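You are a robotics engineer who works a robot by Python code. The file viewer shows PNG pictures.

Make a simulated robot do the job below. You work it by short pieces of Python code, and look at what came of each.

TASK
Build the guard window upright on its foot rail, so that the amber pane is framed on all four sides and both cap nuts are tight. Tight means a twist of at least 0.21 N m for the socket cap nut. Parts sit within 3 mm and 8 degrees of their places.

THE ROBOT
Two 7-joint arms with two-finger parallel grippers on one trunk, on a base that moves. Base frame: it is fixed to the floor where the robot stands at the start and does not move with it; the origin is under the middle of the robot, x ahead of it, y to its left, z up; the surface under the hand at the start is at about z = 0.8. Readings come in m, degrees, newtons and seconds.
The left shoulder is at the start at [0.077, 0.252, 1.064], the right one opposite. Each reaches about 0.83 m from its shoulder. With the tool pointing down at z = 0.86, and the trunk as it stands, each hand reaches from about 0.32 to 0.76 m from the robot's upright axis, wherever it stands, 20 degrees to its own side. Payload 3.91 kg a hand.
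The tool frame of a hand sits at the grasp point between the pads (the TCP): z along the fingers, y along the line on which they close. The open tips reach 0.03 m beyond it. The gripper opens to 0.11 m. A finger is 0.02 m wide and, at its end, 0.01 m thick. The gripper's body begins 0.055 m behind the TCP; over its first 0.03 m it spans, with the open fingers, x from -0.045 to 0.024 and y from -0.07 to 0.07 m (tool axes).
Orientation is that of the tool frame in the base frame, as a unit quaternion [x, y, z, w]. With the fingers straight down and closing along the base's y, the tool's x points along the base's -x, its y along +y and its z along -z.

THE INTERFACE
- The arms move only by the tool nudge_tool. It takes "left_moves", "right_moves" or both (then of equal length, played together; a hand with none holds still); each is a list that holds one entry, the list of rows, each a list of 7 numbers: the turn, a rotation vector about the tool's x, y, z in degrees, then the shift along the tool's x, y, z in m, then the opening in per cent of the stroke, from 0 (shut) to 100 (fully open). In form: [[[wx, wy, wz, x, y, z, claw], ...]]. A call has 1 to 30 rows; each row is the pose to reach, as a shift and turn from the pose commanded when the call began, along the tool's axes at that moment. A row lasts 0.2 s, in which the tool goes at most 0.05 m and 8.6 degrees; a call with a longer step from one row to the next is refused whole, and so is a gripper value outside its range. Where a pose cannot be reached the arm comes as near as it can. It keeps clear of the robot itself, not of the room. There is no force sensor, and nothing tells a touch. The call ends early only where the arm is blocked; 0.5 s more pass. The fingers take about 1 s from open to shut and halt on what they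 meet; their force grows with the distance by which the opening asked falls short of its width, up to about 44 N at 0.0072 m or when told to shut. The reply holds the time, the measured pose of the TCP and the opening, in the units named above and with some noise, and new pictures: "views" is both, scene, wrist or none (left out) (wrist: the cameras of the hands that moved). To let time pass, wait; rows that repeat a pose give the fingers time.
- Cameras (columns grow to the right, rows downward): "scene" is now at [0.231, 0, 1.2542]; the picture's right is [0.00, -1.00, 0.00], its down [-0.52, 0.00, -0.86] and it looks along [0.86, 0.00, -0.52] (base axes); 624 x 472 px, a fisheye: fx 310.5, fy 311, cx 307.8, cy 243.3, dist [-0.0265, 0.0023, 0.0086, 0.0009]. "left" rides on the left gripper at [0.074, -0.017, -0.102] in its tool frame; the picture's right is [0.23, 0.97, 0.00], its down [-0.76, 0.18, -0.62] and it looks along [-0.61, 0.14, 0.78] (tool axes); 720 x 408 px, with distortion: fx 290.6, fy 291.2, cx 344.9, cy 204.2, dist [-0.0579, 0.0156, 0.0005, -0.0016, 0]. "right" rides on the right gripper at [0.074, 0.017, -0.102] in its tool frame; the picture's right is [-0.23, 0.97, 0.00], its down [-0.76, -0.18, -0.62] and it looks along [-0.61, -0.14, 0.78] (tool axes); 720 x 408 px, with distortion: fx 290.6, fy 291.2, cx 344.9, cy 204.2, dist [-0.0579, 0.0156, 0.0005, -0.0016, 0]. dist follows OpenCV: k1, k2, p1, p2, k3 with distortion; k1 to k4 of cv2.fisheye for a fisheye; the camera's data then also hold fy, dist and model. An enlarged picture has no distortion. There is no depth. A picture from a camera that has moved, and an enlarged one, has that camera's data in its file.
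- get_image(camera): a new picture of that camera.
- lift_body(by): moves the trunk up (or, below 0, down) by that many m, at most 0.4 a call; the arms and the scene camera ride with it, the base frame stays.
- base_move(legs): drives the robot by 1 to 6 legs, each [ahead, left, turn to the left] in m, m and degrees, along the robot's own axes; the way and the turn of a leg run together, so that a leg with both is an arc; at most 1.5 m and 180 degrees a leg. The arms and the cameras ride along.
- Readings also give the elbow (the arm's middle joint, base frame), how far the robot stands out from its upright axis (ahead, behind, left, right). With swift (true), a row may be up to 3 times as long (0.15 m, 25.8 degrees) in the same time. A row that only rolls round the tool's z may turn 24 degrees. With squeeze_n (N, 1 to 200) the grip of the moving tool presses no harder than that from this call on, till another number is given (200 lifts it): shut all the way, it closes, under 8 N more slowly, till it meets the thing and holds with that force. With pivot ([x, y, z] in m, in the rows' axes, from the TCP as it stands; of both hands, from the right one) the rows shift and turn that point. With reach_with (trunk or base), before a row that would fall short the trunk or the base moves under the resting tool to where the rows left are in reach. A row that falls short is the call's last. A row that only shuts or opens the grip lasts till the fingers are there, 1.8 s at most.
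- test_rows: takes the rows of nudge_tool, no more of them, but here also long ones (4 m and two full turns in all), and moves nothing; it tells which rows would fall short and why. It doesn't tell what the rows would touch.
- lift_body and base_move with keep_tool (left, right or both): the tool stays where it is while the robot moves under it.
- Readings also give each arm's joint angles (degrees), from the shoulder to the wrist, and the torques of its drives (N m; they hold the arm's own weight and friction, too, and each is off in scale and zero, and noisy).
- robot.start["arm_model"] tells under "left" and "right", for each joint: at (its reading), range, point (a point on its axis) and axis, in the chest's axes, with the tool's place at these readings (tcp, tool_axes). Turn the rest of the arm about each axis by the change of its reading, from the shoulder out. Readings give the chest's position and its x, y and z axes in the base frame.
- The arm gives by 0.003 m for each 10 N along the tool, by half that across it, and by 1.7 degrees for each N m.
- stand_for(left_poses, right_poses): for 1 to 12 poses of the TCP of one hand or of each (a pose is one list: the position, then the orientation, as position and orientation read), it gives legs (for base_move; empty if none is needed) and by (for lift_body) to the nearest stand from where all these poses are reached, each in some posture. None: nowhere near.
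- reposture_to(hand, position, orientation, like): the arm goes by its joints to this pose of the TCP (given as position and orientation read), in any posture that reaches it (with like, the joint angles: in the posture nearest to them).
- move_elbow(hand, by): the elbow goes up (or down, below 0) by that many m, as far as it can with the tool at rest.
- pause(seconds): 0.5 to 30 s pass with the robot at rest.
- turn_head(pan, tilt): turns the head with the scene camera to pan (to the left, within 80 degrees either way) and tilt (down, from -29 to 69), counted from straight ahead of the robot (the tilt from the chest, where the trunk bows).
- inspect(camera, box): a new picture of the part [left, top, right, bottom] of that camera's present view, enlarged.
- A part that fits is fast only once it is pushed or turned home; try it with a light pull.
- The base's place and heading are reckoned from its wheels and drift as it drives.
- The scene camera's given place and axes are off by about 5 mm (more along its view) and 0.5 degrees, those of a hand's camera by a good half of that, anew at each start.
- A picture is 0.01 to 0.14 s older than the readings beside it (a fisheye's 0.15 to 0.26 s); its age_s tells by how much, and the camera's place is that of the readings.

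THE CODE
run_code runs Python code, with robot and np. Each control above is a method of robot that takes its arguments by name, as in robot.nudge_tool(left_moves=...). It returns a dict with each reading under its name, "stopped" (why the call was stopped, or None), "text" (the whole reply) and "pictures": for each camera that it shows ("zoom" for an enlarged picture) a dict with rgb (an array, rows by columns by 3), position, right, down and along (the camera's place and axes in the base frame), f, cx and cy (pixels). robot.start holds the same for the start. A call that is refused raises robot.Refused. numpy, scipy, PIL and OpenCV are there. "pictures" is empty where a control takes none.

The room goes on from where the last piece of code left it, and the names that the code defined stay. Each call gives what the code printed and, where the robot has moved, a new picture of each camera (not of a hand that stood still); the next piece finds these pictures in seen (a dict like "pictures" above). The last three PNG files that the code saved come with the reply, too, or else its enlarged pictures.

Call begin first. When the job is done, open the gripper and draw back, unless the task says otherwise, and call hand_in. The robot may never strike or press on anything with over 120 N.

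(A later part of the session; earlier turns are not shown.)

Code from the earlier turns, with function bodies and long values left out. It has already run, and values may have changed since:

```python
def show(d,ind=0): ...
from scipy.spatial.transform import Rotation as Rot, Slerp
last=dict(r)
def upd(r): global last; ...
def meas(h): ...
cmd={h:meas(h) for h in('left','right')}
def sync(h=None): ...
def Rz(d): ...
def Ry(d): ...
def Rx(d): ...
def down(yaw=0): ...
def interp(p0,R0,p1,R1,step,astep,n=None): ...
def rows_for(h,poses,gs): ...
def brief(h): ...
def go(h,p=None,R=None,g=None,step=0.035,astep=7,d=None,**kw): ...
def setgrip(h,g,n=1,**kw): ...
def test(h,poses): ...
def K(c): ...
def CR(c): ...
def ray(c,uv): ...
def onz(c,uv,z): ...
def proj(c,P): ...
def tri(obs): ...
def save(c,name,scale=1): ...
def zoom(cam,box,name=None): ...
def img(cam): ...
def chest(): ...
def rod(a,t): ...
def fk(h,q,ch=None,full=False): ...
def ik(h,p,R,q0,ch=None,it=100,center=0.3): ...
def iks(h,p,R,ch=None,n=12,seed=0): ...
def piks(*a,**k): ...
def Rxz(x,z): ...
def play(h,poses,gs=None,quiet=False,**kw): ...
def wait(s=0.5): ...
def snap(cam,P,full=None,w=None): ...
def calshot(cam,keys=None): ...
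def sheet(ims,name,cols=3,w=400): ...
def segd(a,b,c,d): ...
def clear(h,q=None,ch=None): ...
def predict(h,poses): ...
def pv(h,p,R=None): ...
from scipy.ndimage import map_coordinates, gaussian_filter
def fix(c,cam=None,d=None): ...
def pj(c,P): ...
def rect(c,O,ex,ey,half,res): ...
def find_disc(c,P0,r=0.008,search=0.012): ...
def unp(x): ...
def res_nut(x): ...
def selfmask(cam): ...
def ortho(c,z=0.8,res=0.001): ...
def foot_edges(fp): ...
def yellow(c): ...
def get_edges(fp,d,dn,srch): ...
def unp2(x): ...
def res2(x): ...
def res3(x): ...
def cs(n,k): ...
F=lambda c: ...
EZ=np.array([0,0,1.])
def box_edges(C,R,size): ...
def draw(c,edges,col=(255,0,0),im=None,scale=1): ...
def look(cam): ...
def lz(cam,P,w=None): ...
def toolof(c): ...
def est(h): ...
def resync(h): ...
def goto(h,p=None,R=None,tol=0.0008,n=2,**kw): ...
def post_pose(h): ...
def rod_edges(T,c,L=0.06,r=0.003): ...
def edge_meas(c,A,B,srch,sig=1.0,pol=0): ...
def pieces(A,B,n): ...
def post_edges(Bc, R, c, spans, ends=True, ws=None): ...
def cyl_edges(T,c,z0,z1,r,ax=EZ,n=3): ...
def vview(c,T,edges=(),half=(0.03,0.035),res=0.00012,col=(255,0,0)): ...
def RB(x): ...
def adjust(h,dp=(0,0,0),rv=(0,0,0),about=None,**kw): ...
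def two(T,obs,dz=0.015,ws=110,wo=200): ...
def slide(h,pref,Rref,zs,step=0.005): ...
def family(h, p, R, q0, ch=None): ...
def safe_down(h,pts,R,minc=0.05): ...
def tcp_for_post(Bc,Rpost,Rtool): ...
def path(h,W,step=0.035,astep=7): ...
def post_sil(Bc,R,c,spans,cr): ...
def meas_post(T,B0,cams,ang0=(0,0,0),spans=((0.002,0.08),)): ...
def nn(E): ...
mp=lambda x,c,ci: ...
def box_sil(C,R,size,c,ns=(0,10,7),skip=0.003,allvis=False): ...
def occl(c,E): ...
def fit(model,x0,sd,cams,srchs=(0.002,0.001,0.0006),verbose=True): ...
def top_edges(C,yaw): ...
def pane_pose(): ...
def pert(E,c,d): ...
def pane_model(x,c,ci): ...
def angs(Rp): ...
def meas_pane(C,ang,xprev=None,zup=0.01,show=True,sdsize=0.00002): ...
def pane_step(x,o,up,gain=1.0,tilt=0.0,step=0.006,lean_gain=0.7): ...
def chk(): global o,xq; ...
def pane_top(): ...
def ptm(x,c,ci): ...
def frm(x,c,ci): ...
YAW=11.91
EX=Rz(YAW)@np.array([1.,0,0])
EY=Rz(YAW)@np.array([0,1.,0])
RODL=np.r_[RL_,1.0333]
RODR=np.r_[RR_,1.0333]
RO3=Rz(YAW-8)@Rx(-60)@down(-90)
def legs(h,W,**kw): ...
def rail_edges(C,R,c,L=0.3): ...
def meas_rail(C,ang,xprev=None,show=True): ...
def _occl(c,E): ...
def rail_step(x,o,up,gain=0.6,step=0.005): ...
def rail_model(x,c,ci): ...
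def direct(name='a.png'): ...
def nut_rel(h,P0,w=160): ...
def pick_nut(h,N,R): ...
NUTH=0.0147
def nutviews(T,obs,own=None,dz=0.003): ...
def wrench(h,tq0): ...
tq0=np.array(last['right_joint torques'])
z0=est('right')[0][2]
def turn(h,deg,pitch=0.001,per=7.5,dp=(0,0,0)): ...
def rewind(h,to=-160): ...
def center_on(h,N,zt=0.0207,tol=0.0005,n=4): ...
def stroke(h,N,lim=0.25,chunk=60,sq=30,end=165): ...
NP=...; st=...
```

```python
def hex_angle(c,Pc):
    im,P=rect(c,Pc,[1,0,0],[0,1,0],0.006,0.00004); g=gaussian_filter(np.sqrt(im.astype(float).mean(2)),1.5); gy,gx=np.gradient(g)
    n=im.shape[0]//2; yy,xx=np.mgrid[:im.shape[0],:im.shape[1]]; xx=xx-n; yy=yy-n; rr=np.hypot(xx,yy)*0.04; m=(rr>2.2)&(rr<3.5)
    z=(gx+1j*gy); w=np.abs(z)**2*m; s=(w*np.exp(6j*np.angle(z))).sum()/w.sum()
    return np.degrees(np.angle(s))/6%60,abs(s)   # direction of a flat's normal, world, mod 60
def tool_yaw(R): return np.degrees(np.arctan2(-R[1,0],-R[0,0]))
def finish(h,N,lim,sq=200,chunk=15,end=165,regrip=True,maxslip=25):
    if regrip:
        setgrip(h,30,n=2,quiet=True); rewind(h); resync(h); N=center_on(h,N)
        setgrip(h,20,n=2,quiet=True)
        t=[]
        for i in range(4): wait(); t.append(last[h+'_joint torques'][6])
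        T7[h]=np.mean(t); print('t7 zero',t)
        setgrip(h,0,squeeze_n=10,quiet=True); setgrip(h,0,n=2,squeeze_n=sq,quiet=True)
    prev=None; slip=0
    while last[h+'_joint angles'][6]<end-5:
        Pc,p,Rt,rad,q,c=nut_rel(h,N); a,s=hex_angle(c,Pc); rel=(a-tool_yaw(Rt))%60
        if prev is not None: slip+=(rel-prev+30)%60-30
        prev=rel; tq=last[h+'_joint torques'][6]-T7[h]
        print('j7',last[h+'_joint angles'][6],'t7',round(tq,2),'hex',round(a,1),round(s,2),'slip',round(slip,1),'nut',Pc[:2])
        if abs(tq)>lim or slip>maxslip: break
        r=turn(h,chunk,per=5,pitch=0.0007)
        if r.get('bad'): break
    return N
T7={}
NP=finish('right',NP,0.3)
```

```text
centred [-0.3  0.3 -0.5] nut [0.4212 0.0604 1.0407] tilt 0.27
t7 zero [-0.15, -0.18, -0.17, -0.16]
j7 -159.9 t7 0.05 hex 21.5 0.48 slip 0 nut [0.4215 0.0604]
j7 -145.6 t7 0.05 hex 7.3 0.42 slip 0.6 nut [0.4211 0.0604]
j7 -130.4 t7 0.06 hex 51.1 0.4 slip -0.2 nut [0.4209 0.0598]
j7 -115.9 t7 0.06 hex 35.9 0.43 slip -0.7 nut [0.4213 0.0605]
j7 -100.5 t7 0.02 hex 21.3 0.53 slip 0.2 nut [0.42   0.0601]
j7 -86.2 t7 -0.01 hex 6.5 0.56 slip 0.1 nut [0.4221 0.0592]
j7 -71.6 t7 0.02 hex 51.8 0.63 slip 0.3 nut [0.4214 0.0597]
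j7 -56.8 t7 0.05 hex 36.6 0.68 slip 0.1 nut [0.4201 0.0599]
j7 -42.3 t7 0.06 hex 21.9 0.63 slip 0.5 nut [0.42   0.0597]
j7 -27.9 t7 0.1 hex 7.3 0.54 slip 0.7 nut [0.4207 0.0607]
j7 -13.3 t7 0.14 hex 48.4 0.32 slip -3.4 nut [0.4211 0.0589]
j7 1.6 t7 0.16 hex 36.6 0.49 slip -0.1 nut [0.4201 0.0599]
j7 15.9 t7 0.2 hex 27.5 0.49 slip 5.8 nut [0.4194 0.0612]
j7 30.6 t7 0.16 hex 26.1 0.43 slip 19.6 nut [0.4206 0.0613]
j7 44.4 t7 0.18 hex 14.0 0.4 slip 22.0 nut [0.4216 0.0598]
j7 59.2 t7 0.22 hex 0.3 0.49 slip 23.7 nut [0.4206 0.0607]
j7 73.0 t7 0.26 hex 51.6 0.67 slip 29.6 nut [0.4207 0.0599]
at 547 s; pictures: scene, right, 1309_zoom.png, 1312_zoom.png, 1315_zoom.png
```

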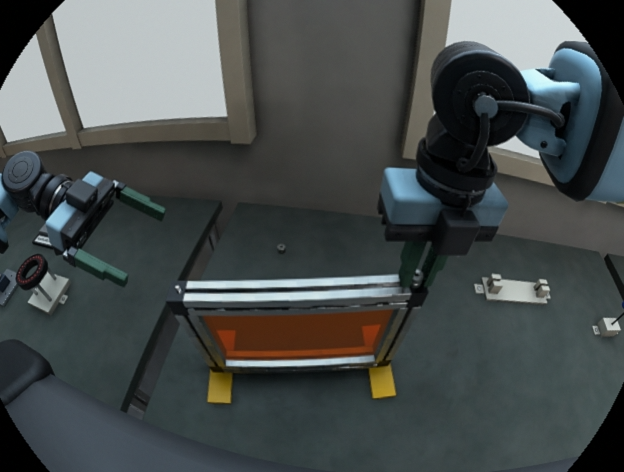

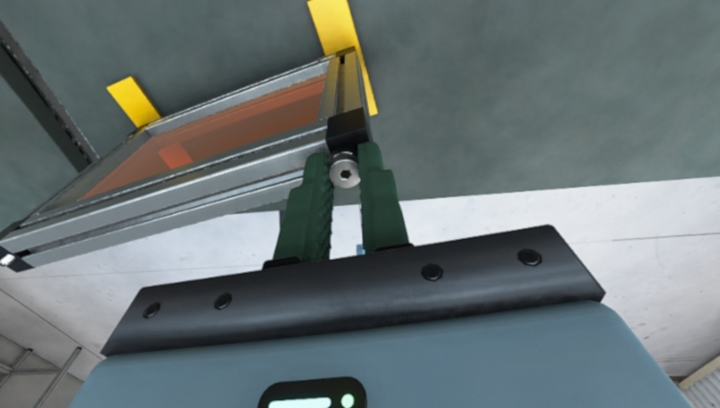

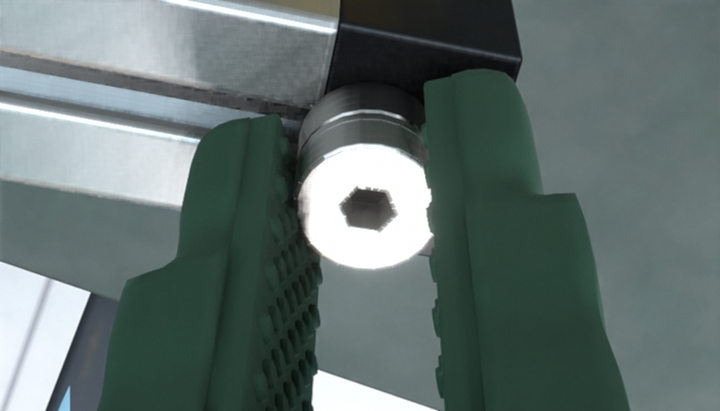

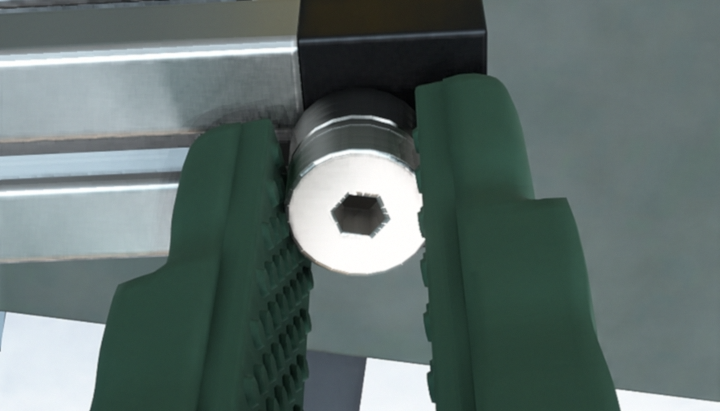

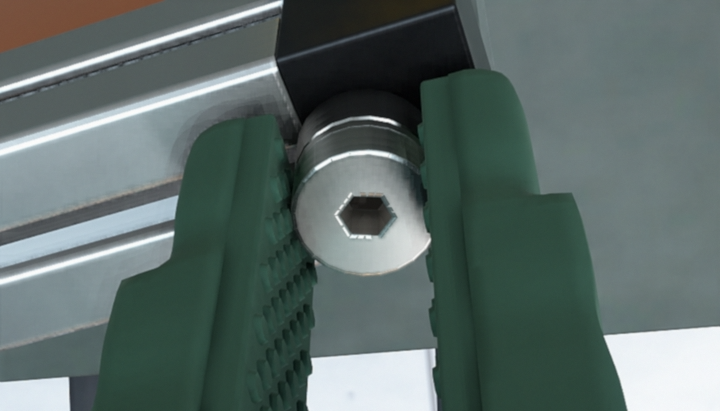

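```python
setgrip('right',0,squeeze_n=8,quiet=True); setgrip('right',30,n=3,quiet=True); resync('right'); go('right',d=[0,0,0.04],step=0.012,quiet=True)
go('right',[0.47,-0.06,1.12],g=100,quiet=True); wait(); resync('right'); print(tool_yaw(cmd['right'][1]),last['right_joint angles'])
resync('left')
W=[(np.array([0.46,0.47,1.14]),RO3),(np.array([0.52,0.42,1.13]),down(-80)),(np.array([0.58,0.34,1.05]),down(0))]
print(predict('left',path('left',W))); print(test('left',W))
pOR=RODR-EY*0.09+EX*0.07; pOR[2]=1.055
ROR=Rz(YAW+8)@Rx(60)@down(90)
W2=[(np.array([0.49,-0.06,1.12]),Rx(30)@down(-220)),(np.array([0.50,-0.05,1.10]),ROR),(pOR,ROR)]
print(predict('right',path('right',W2))); print(test('right',W2))
```

```text
-173.67783738369016 [148.6, 41.7, -99.0, 102.3, -64.7, 96.9, 54.0]
(((np.float64(0.16), 'hand', 'rodL'), np.float64(0.0), 12), array([-38., 147.,  70.,  80., 112., -87.,  45.]), np.float64(0.025), 0)
every row is in reach
(((np.float64(0.142), 'hand', 'rodR'), np.float64(0.0), 42), array([122.,  49., -92.,  89., -29.,  73., 101.]), np.float64(0.0), 19)
every row is in reach
at 551 s; pictures: scene, right
```

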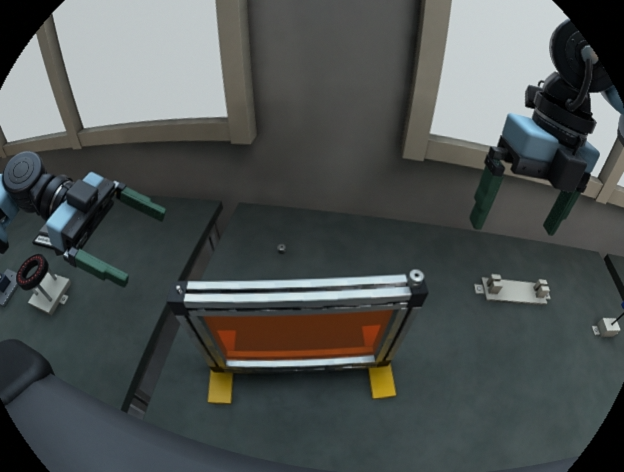

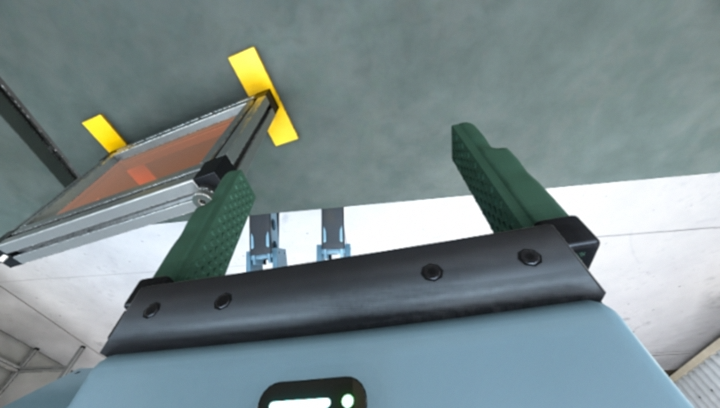

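```python
legs('left',[(np.array([0.45,0.50,1.18]),RO3)])
Rt_=down(-60); pt=np.array([0.50,0.50,1.17])
q,e,m=ik('left',pt,Rt_,[145,55,-90,95,110,-105,-10]); print(q,e,m)
r=upd(robot.reposture_to(hand='left',position=list(map(float,pt)),orientation=list(map(float,Rot.from_matrix(Rt_).as_quat())),like=list(map(float,q)))); print(r['stopped'],last['left_joint angles']); wait(); resync('left'); print(cmd['left'][0])
resync('right'); legs('right',W2[:2]) and legs('right',W2[2:],step=0.02)
```

```text
left [0.4517 0.502  1.1822] [-7.3, 104.9, 49.2, 91.7, 159.7, -81.9, -70.4] [0.1478, 0.7057, 1.2023] (np.float64(0.257), 'upper', 'rodL')
[ 147.1541   54.2326  -91.7457   87.3229  107.0341 -112.6985  -23.6288] 1.9147471144399371e-16 2.301539326508788
None [146.3, 54.4, -90.7, 87.5, 106.5, -112.8, -23.4]
[0.4997 0.5    1.1689]
right [ 0.502  -0.0475  1.1004] [130.5, 51.4, -98.5, 87.3, -22.9, 77.9, 99.5] [0.2896, -0.3544, 1.1778] (np.float64(0.184), 'hand', 'rodR')
right [ 0.5046 -0.0131  1.0545] [125.9, 48.2, -99.4, 89.2, -25.2, 71.1, 97.8] [0.3079, -0.3415, 1.162] (np.float64(0.14), 'hand', 'rodR')
at 566 s; pictures: scene, right, left
```

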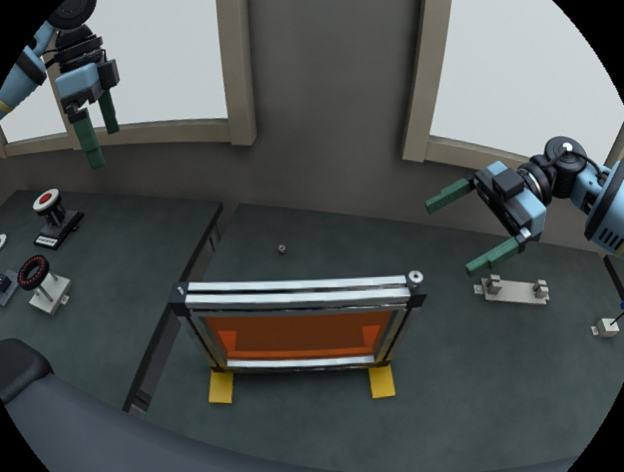

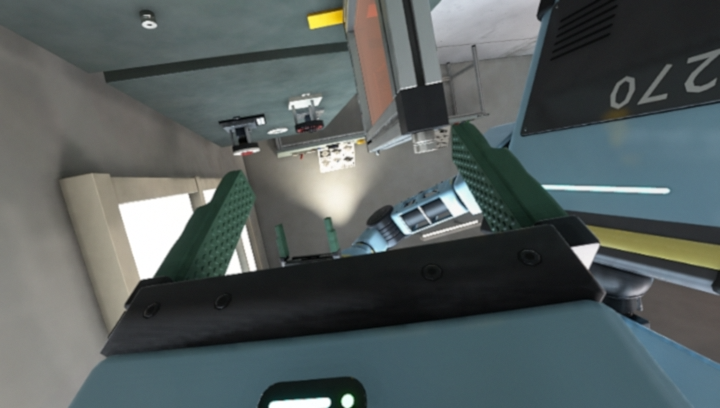

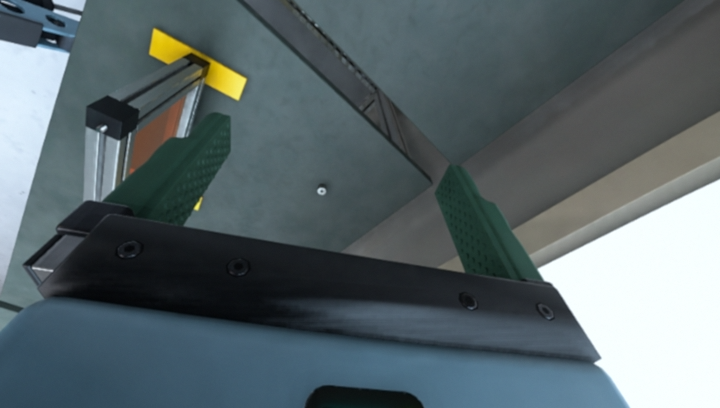

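```python
NL=np.array([0.6472,0.2816,0.8147])
go('left',[0.58,0.36,1.10],down(0),g=40,quiet=True); resync('left')
ok=safe_down('left',[[0.63,0.30,1.0],[NL[0],NL[1],0.92],[NL[0],NL[1],0.865]],down(0),minc=0.05); print(last['left_elbow'])
pr=predict('left',interp(*cmd['left'],np.r_[NL[:2],0.834],down(0),0.04,8)); print(pr)
if ok and pr[0][0][0]>0.05: NUT_T=pick_nut('left',NL,down(0))
```

```text
left at [0.6289 0.2994 0.998 ] err [-1.1 -0.6 -2. ] [ 0.17 -0.13  0.01] w 0.0441 q [131.0, 21.2, -101.9, 64.6, 103.7, -88.9, 42.1] clear 0.142
left at [0.6468 0.2816 0.9225] err [-0.4  0.   2.5] [ 0.05 -0.16  0.11] w 0.0441 q [122.9, 16.5, -102.2, 57.7, 99.5, -83.4, 40.3] clear 0.102
left at [0.6486 0.2804 0.8651] err [ 1.4 -1.2  0.1] [-0.29  0.29 -0.07] w 0.0441 q [117.1, 14.9, -103.6, 54.3, 97.9, -78.5, 38.7] clear 0.08
[0.3958, 0.4461, 1.1124]
(((np.float64(0.068), 'fore', 'rodL'), np.float64(0.0), 37), array([ 114.,   14., -104.,   53.,   96.,  -76.,   38.]), np.float64(0.0), 37)
nut-axis [-1.1  0.5  0. ] z 0.8651389200798744 0.008500879926136759 0.7777777777777778
nut-axis [-0.2 -1.   0. ] z 0.8464557189531436 0.008499789343711393 0.9166666666666666
nut-axis [-0.2  0.6  0. ] z 0.8381071737766752 0.008533499944801513 0.9166666666666666
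before [-0.0007 -0.      0.0201] 0.834791709588181 0.008533842075526314 0.9583333333333334
left t 583.9 p [0.6474 0.2813 0.8353] err mm [ 0.   0.8 -0.6] rot err [ 0.04 -0.31 -0.4 ] w 0.0165 q [114.2, 14.7, -103.8, 54.0, 95.7, -75.9, 39.1]
gripped [-0.0007 -0.0001  0.0198] 0.8345331204370499 0.008429277794666332 0.5138888888888888
at 584 s; pictures: scene, left, a.png
```

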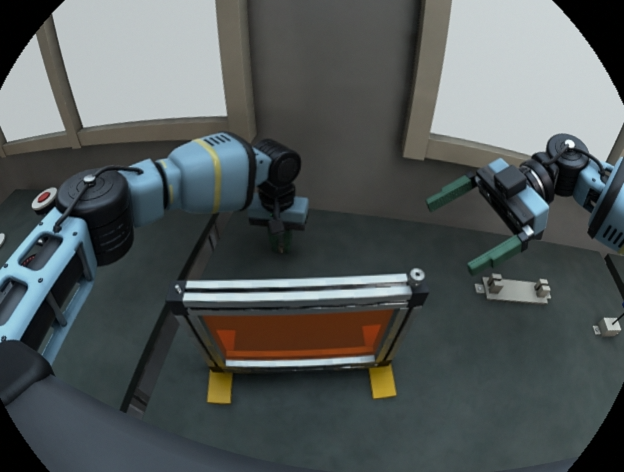

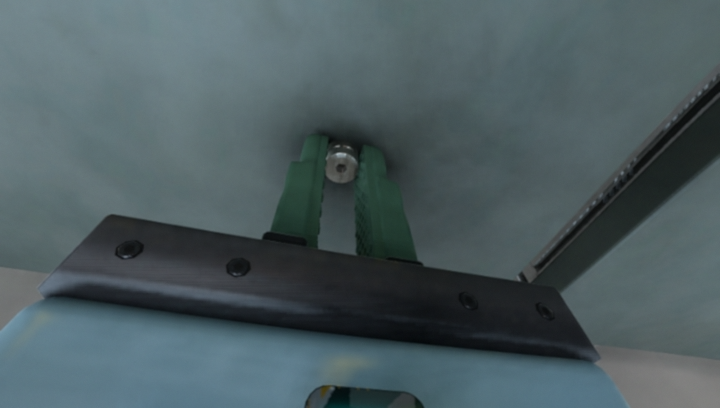

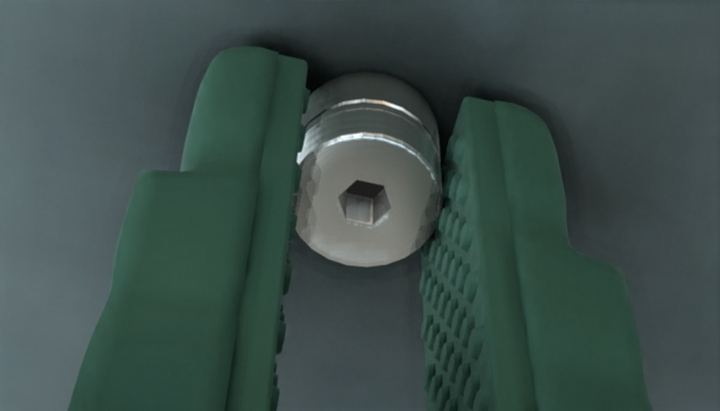

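```python
resync('left'); go('left',d=[0,0,0.03],step=0.01,quiet=True); go('left',[0.61,0.31,1.0],step=0.03,quiet=True); go('left',[0.52,0.34,1.11],down(50),step=0.03,quiet=True); resync('left')
c=lz('scene',RODL,52); im,_=rect(c,RODL-[0,0,0.0005],[0,-1,0],[-1,0,0],0.01,0.00005); save(im,'b.png')
goto('left',RODL+[0,0,0.03+NUTH+NUT_T[2]],down(50),step=0.025,n=0)
goto('left',RODL+[0,0,0.008+NUTH+NUT_T[2]],down(50),step=0.01,n=0); print(last['left_elbow'])
nutviews(RODL,'right','left')
```

```text
left at [0.3607 0.3266 1.0981] err [-1.2  1.6  0.3] [-0.02 -0.11  0.05] w 0.0165 q [151.9, 48.5, -95.2, 126.3, 120.0, -93.2, 127.7] clear 0.1
left at [0.3622 0.3248 1.0759] err [ 0.3 -0.3  0.1] [-0.1  -0.09  0.09] w 0.0165 q [149.5, 48.6, -96.4, 128.0, 116.9, -91.0, 128.7] clear 0.078
[0.2756, 0.6208, 1.2441]
right dirs [array([ 0.74, -0.68]), array([0.94, 0.34])]
at 593 s; pictures: scene, left, b.png, a.png
```

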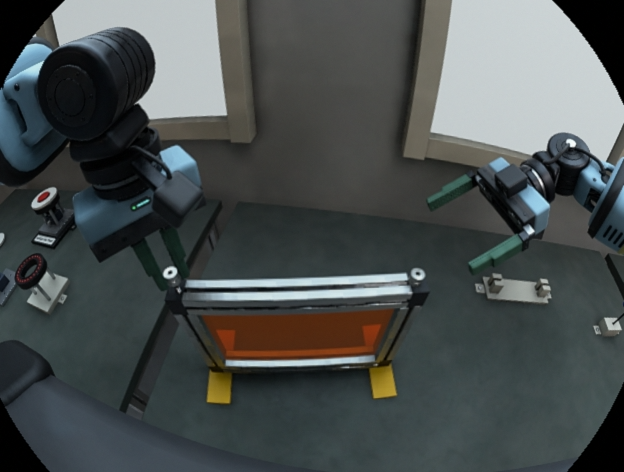

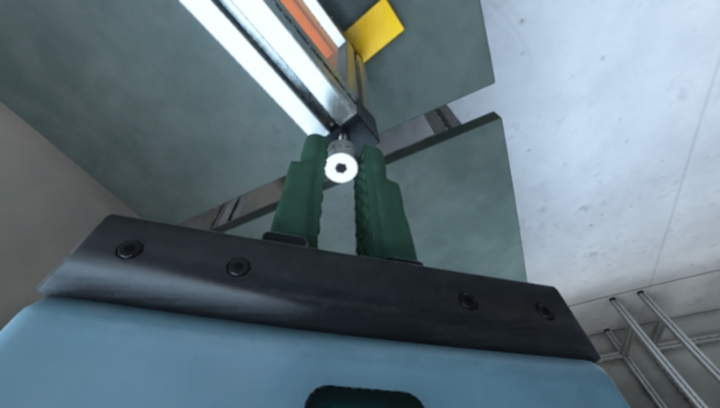

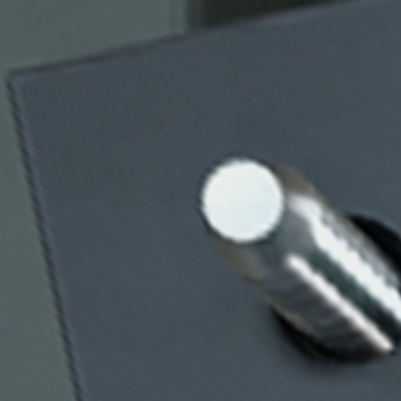

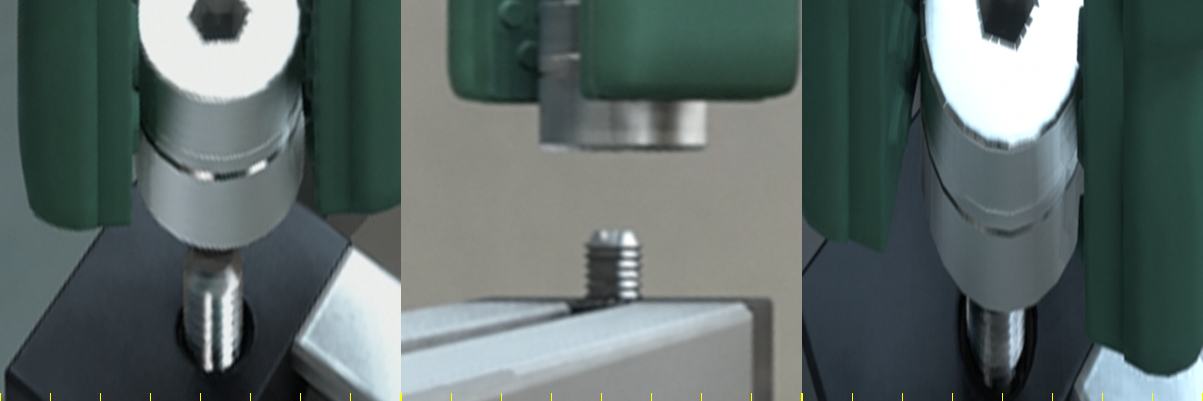

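```python
adjust('left',[-0.0008,-0.0001,-0.0055],step=0.002); print(est('left')[0],last['left_joint torques'])
nutviews(RODL,'right','left')
```

```text
[0.3629 0.324  1.0712] [12.9, -1.93, 5.5, -2.91, 0.0, 0.16, 0.04]
right dirs [array([ 0.74, -0.68]), array([0.94, 0.34])]
at 594 s; pictures: scene, left, a.png
```

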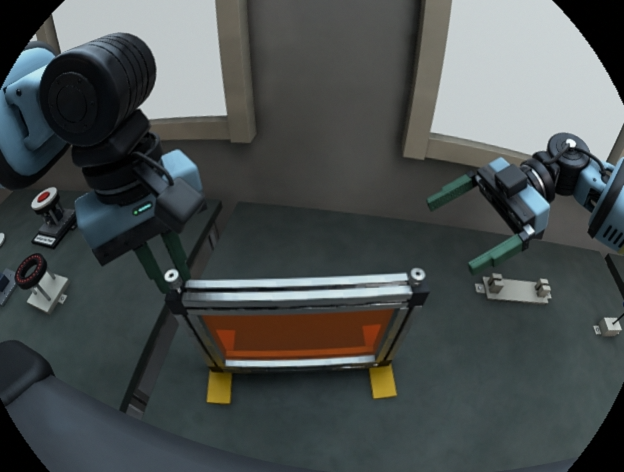

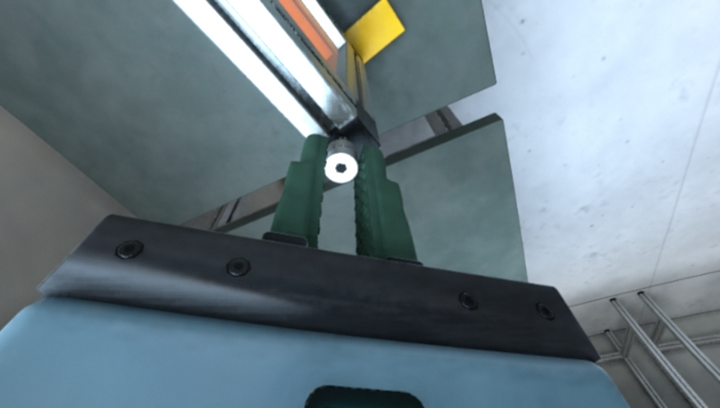

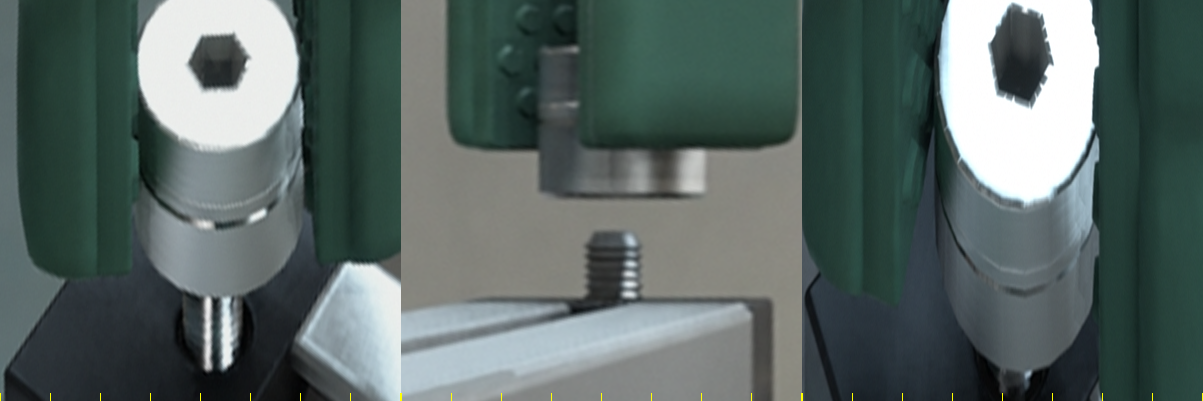

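```python
adjust('left',[-0.0008,-0.0001,-0.0015],step=0.002); print(est('left')[0],last['left_joint torques'])
nutviews(RODL,'right')
```

```text
[0.3616 0.3233 1.07  ] [12.68, -1.54, 5.55, -3.01, 0.02, 0.13, 0.04]
right dirs [array([ 0.74, -0.68]), array([0.94, 0.34])]
at 595 s; pictures: scene, a.png
```

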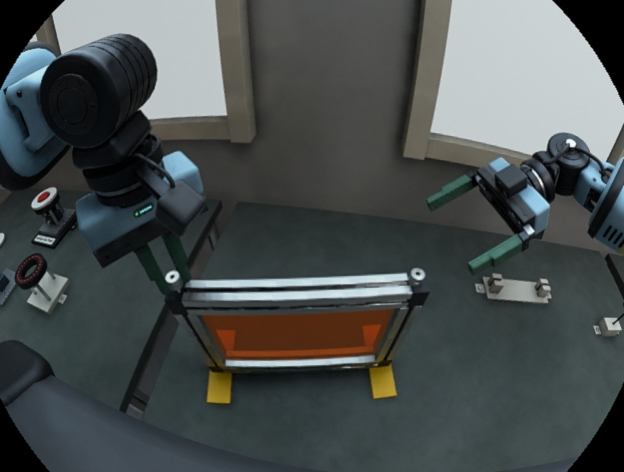

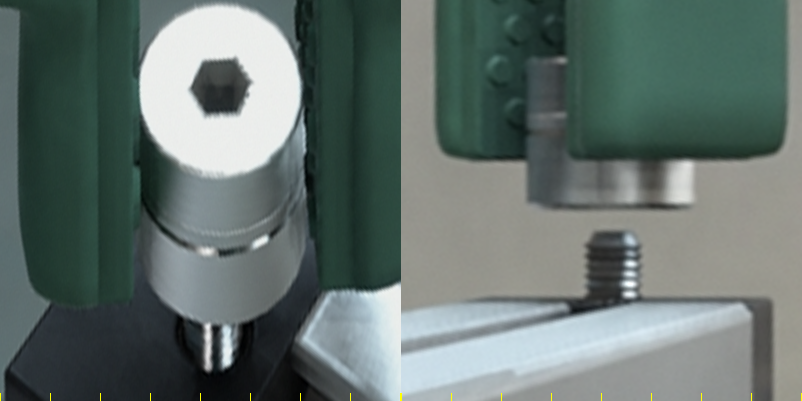

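```python
adjust('left',[0,0.0008,-0.0007],step=0.002); print(est('left')[0],last['left_joint torques'])
nutviews(RODL,'right')
```

```text
[0.3618 0.3248 1.0692] [12.77, -2.32, 5.42, -3.03, 0.03, 0.15, 0.04]
right dirs [array([ 0.74, -0.68]), array([0.94, 0.34])]
at 596 s; pictures: scene, a.png
```

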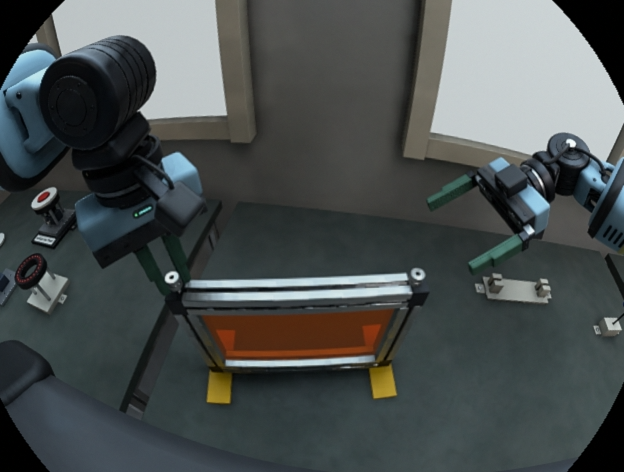

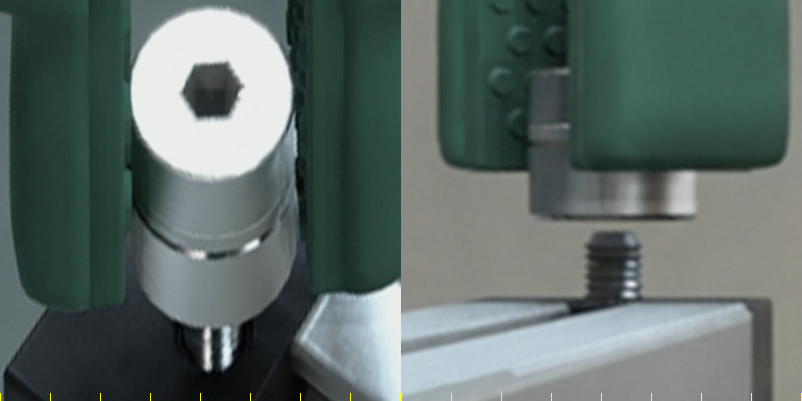

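```python
tq0=np.array(last['left_joint torques']); z0=est('left')[0][2]
for dz in(-0.0015,-0.0015,-0.001,-0.001,-0.001):
    adjust('left',[0,0,dz],step=0.001); w=wrench('left',tq0); print(np.round((est('left')[0]-[*RODL[:2],z0])*1e3,1),np.round(w,2),last['left_joint torques'])
    if w[2]>3: break
nutviews(RODL,'right')
```

```text
[-0.   0.1 -3.7] [ 0.38 -1.02 -1.51  0.19  0.17 -0.01] [13.15, -1.78, 6.05, -3.2, -0.07, 0.16, 0.05]
[-0.1  0.1 -3.7] [ 0.46 -1.32 -0.14  0.24  0.1   0.  ] [12.86, -1.74, 5.52, -3.01, 0.01, 0.14, 0.04]
[-0.1  0.1 -3.7] [ 1.1  -1.37  2.58  0.28  0.22  0.  ] [11.99, -1.77, 5.01, -2.48, 0.02, 0.17, 0.04]
[-0.1  0.1 -3.7] [ 0.6  -0.73  5.05  0.24  0.15 -0.03] [11.14, -1.99, 4.42, -2.31, 0.01, 0.26, 0.07]
right dirs [array([ 0.74, -0.68]), array([0.94, 0.34])]
at 601 s; pictures: scene, left, a.png
```

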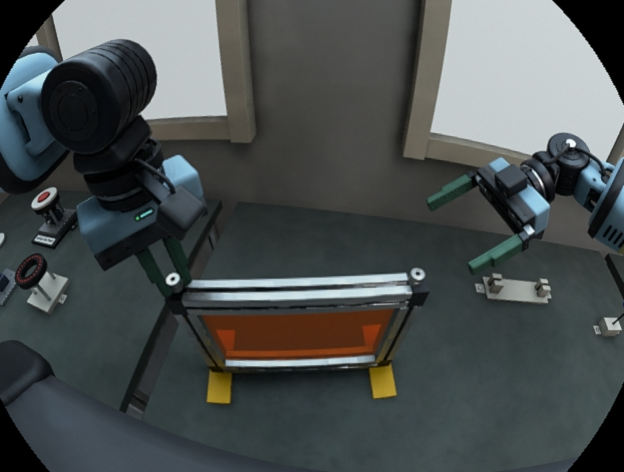

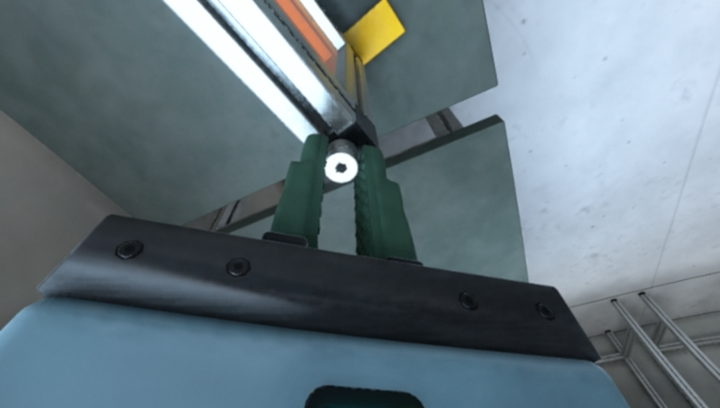

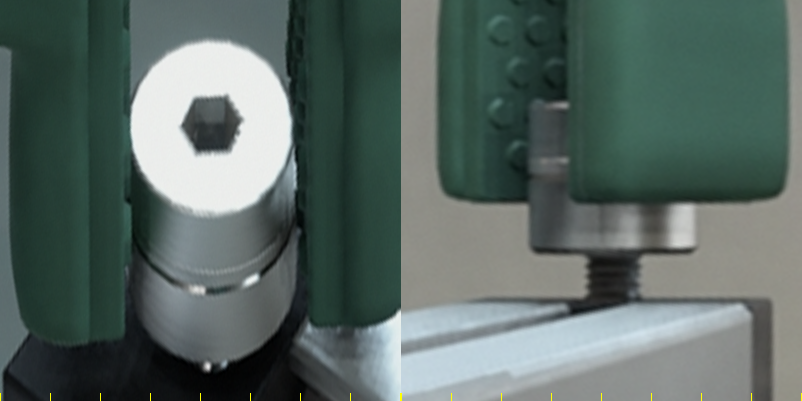

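```python
SG={'right':1,'left':-1}
def j7(h): return SG[h]*last[h+'_joint angles'][6]
def t7(h): return SG[h]*last[h+'_joint torques'][6]
def rewind(h,to=-160):
    for k in range(4):
        d=j7(h)-to
        if d<12: break
        turn(h,-min(d,160),pitch=0,per=20)
    wait()
def stroke(h,N,lim=0.25,chunk=60,sq=30,end=163):
    setgrip(h,30,n=2,quiet=True); rewind(h); resync(h)
    Pc=center_on(h,N)
    if Pc is None: return N,'doubt'
    tz=t7(h)
    setgrip(h,20,n=2,quiet=True); setgrip(h,0,squeeze_n=10,quiet=True); setgrip(h,0,n=1,squeeze_n=sq,quiet=True)
    N=Pc.copy(); log=[]; st='ok'
    while j7(h)<end-10:
        d=min(chunk,end-j7(h)); r=turn(h,d); N[2]-=0.001*d/360; tq=t7(h)-tz; log.append(round(tq,2))
        if r.get('bad'): st='bad'; break
        if abs(tq)>lim: st='torque'; break
    print(' t7',log,last[h+'_joint angles'],np.round((est(h)[0]-N)*1e3,1)); return N,st
tot=0
while j7('left')<150:
    d=min(45,163-j7('left')); r=turn('left',d); tot+=d; pe=est('left')[0]
    print(last['left_joint angles'],np.round((pe-[*RODL[:2],z0])*1e3,1),'t7',t7('left'))
    if r.get('bad') or abs(last['left_joint torques'][6]-tq0[6])>0.25: break
print(tot); wait(); nutviews(RODL,'right')
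```

```text
[143.8, 49.0, -91.3, 129.1, 114.3, -93.3, 86.1] [-0.6  0.1 -3.5] t7 -0.02
[139.2, 49.0, -85.9, 128.9, 113.4, -96.6, 42.2] [-0.   0.1 -4.1] t7 -0.0
[133.8, 48.6, -81.5, 129.2, 111.4, -99.1, -1.3] [-0.2  0.2 -3.5] t7 -0.01
[131.1, 48.0, -76.7, 129.0, 111.3, -102.1, -45.4] [ 0.5  0.  -4.3] t7 -0.02
[127.8, 47.9, -75.2, 129.3, 109.6, -102.6, -90.3] [ 0.4 -0.1 -4.4] t7 -0.0
[126.0, 47.6, -73.4, 129.4, 109.0, -103.7, -135.0] [ 0.5 -0.3 -4.8] t7 -0.01
[122.6, 47.0, -70.6, 129.5, 107.9, -105.5, -162.3] [-0.5 -0.2 -5.4] t7 -0.01
298.0
right dirs [array([ 0.73, -0.68]), array([0.94, 0.34])]
at 612 s; pictures: scene, left, a.png
```

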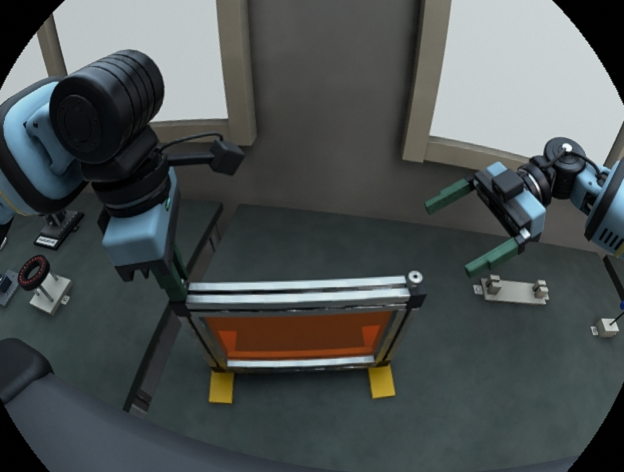

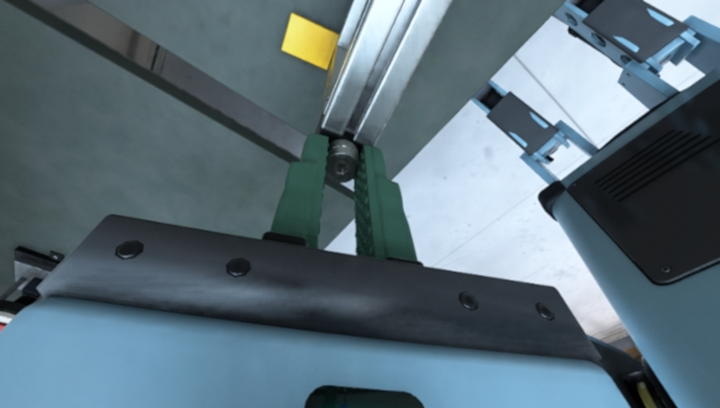

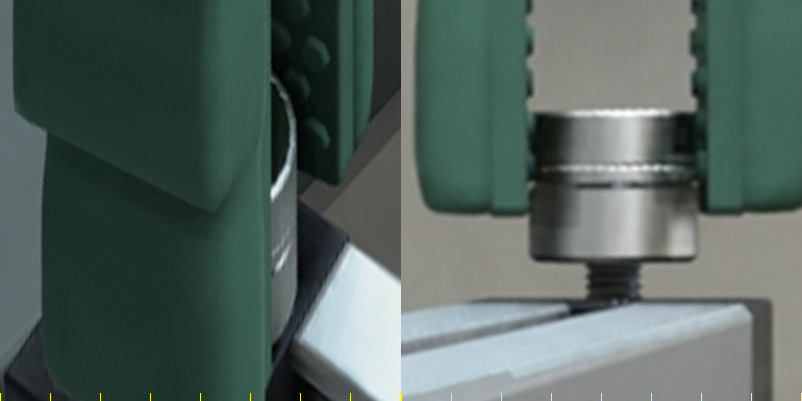

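```python
NPL=np.r_[RODL[:2],1.0254+0.0042+NUTH]
for i in range(4):
    NPL,st=stroke('left',NPL,lim=0.15); print(NPL,st)
    if st!='ok': break
wait(); nutviews(RODL,'right')
```

```text
centred [ 0.3  0.2 -0.2] nut [0.3621 0.3255 1.0443] tilt 0.17
 t7 [0.03, 0.03, 0.04, 0.04, 0.05, 0.03] [118.9, 47.2, -69.8, 129.7, 106.0, -105.6, -162.7] [ 1.3 -0.9 20.7]
[0.3621 0.3255 1.0434] ok
 centred [-0.1 -0.2  0.4] nut [0.3624 0.3244 1.0434] tilt 0.28
 t7 [0.05, 0.04, 0.06, 0.05, 0.02, 0.05] [121.5, 47.4, -70.1, 129.5, 107.4, -105.4, -162.9] [ 0.7  2.  19.5]
[0.3624 0.3244 1.0425] ok
 centred [ 0.2  0.2 -0.4] nut [0.364  0.3261 1.0425] tilt 0.24
 t7 [0.01, 0.0, 0.0, 0.01, 0.02, 0.02] [118.9, 47.9, -70.4, 129.8, 105.8, -105.0, -163.0] [-1.   1.6 20.2]
[0.364  0.3261 1.0416] ok
 centred [ 0.1 -0.5  0.9] nut [0.3636 0.3278 1.0416] tilt 0.47
 t7 [-0.06, -0.03, -0.03, 0.03, 0.03, -0.01] [116.2, 47.3, -68.3, 130.0, 104.3, -106.5, -162.7] [ 0.7  0.4 20.4]
[0.3636 0.3278 1.0407] ok
right dirs [array([ 0.72, -0.7 ]), array([0.94, 0.34])]
at 698 s; pictures: scene, left, a.png
```

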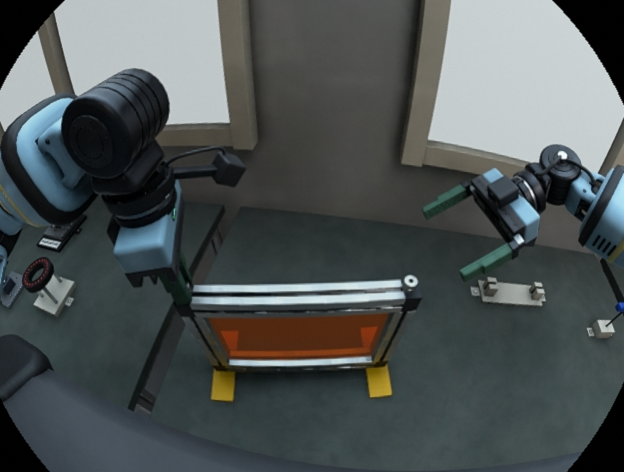

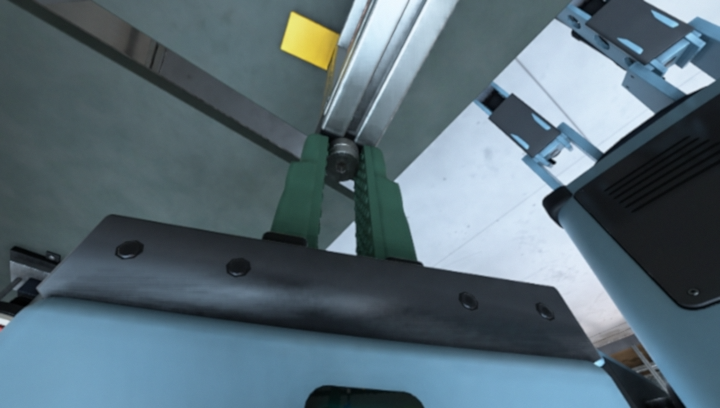

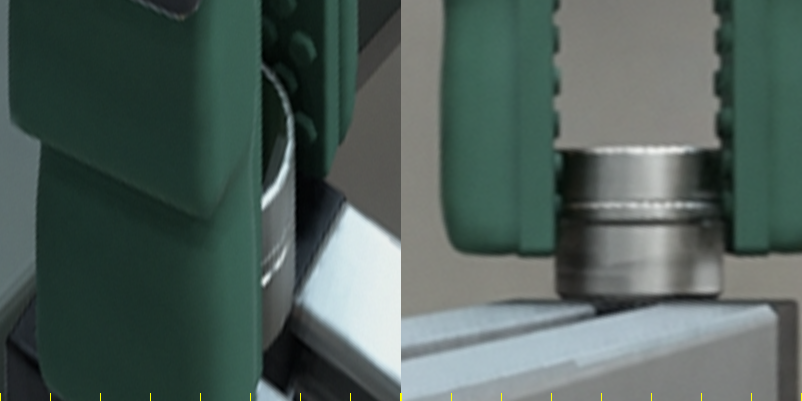

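```python
def finish(h,N,lim,sq=200,chunk=15,end=165,maxslip=10):
    setgrip(h,30,n=2,quiet=True); rewind(h); resync(h); N=center_on(h,N)
    setgrip(h,20,n=2,quiet=True); t=[]
    for i in range(4): wait(); t.append(t7(h))
    T7[h]=np.mean(t); print('t7 zero',t)
    setgrip(h,0,squeeze_n=10,quiet=True); setgrip(h,0,n=2,squeeze_n=sq,quiet=True)
    prev=None; slip=0
    while j7(h)<end-5:
        Pc,p,Rt,rad,q,c=nut_rel(h,N); a,s=hex_angle(c,Pc); rel=(a-tool_yaw(Rt))%60
        if prev is not None: slip+=(rel-prev+30)%60-30
        prev=rel; tq=t7(h)-T7[h]
        print('j7',j7(h),'t7',round(tq,2),'hex',round(a,1),round(s,2),'slip',round(slip,1),'nut',Pc[:2])
        if abs(tq)>lim or (slip>maxslip and abs(tq)>0.1): break
        r=turn(h,chunk,per=5,pitch=0.0007)
        if r.get('bad'): break
    save(c,'a.png'); return N
NPL=finish('left',NPL,0.22)
```

```text
centred [-0.9 -0.5  1.3] nut [0.3639 0.3263 1.0407] tilt 0.4
t7 zero [-0.08, -0.08, -0.06, -0.01]
j7 -150.9 t7 0.02 hex 40.1 0.4 slip 0 nut [0.3639 0.327 ]
j7 -136.3 t7 0.06 hex 25.4 0.43 slip 0.1 nut [0.3644 0.327 ]
j7 -121.6 t7 0.07 hex 8.9 0.4 slip -1.2 nut [0.3645 0.3275]
j7 -107.0 t7 -0.06 hex 53.9 0.35 slip -1.4 nut [0.365  0.3263]
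j7 -92.1 t7 0.05 hex 39.1 0.33 slip -1.0 nut [0.3637 0.3279]
j7 -77.6 t7 0.06 hex 23.6 0.33 slip -1.5 nut [0.3643 0.327 ]
j7 -62.6 t7 0.06 hex 8.0 0.32 slip -2.0 nut [0.3626 0.3269]
j7 -48.4 t7 0.07 hex 53.8 0.39 slip -1.4 nut [0.3638 0.3274]
j7 -33.5 t7 0.06 hex 39.6 0.45 slip -0.7 nut [0.3628 0.3278]
j7 -18.8 t7 0.04 hex 24.2 0.49 slip -0.8 nut [0.3631 0.3279]
j7 -3.7 t7 0.08 hex 9.6 0.45 slip -0.4 nut [0.3634 0.3275]
j7 10.4 t7 0.1 hex 54.8 0.42 slip -0.6 nut [0.3636 0.3278]
j7 25.2 t7 0.11 hex 40.2 0.46 slip -0.0 nut [0.3653 0.3278]
j7 39.6 t7 0.17 hex 39.5 0.22 slip 14.1 nut [0.3614 0.3205]
at 723 s; pictures: scene, left, a.png
```

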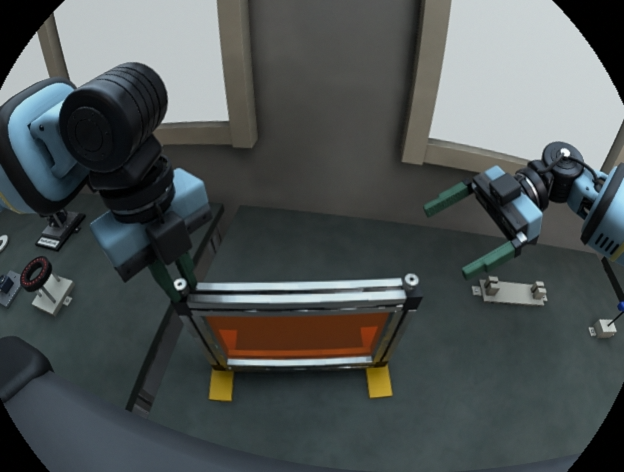

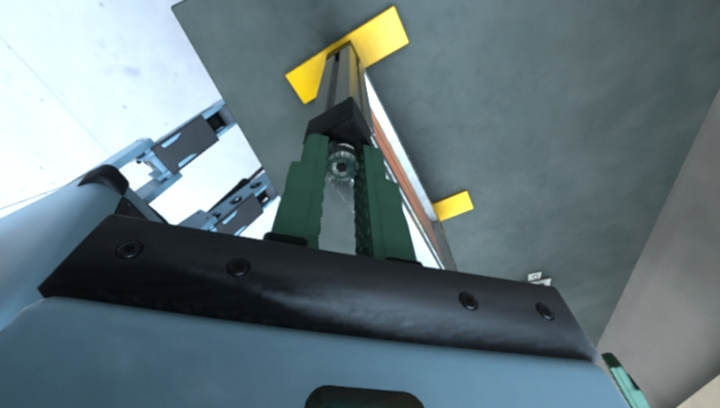

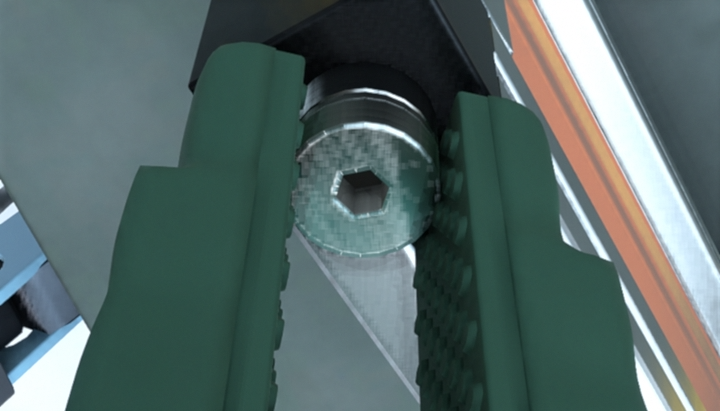

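```python
for i in range(2):
    turn('left',15,per=5,pitch=0.0007); print(round(t7('left')-T7['left'],2))
    if t7('left')-T7['left']>0.22: break
setgrip('left',0,squeeze_n=8,quiet=True); setgrip('left',30,n=3,quiet=True); resync('left'); go('left',d=[0,0,0.04],step=0.012,quiet=True)
go('left',[0.42,0.47,1.14],g=100,quiet=True); wait(); resync('left'); print(tool_yaw(cmd['left'][1]),last['left_joint angles'],last['chest position'])
resync('right')
W=[(np.array([0.50,-0.08,1.11]),ROR),(np.array([0.49,-0.15,1.12]),Rx(30)@down(-220)),(np.array([0.47,-0.25,1.10]),down(-120)),(np.array([0.46,-0.42,1.06]),down(-90))]
legs('right',W)
upd(robot.turn_head(pan=-50,tilt=40))
KH=np.array([0.5058,-0.5588,0.83])
ca=lz('scene',KH+[0,0,0.05],90); cb=lz('right',KH+[0,0,0.05],260); save(ca,'a.png'); save(cb,'b.png')
```

```text
0.21
0.23
-152.4356505132848 [128.2, 62.3, -69.5, 111.1, 107.7, -116.3, -98.3] [0.0449, 0.1375, 1.1487]
right [ 0.4594 -0.4185  1.061 ] [125.4, 77.0, -81.6, 85.0, -89.3, 107.2, -82.0] [0.1624, -0.4324, 1.1585] (np.float64(0.35), 'upper', 'rodR')
at 740 s; pictures: scene, right, left, a.png, b.png
```

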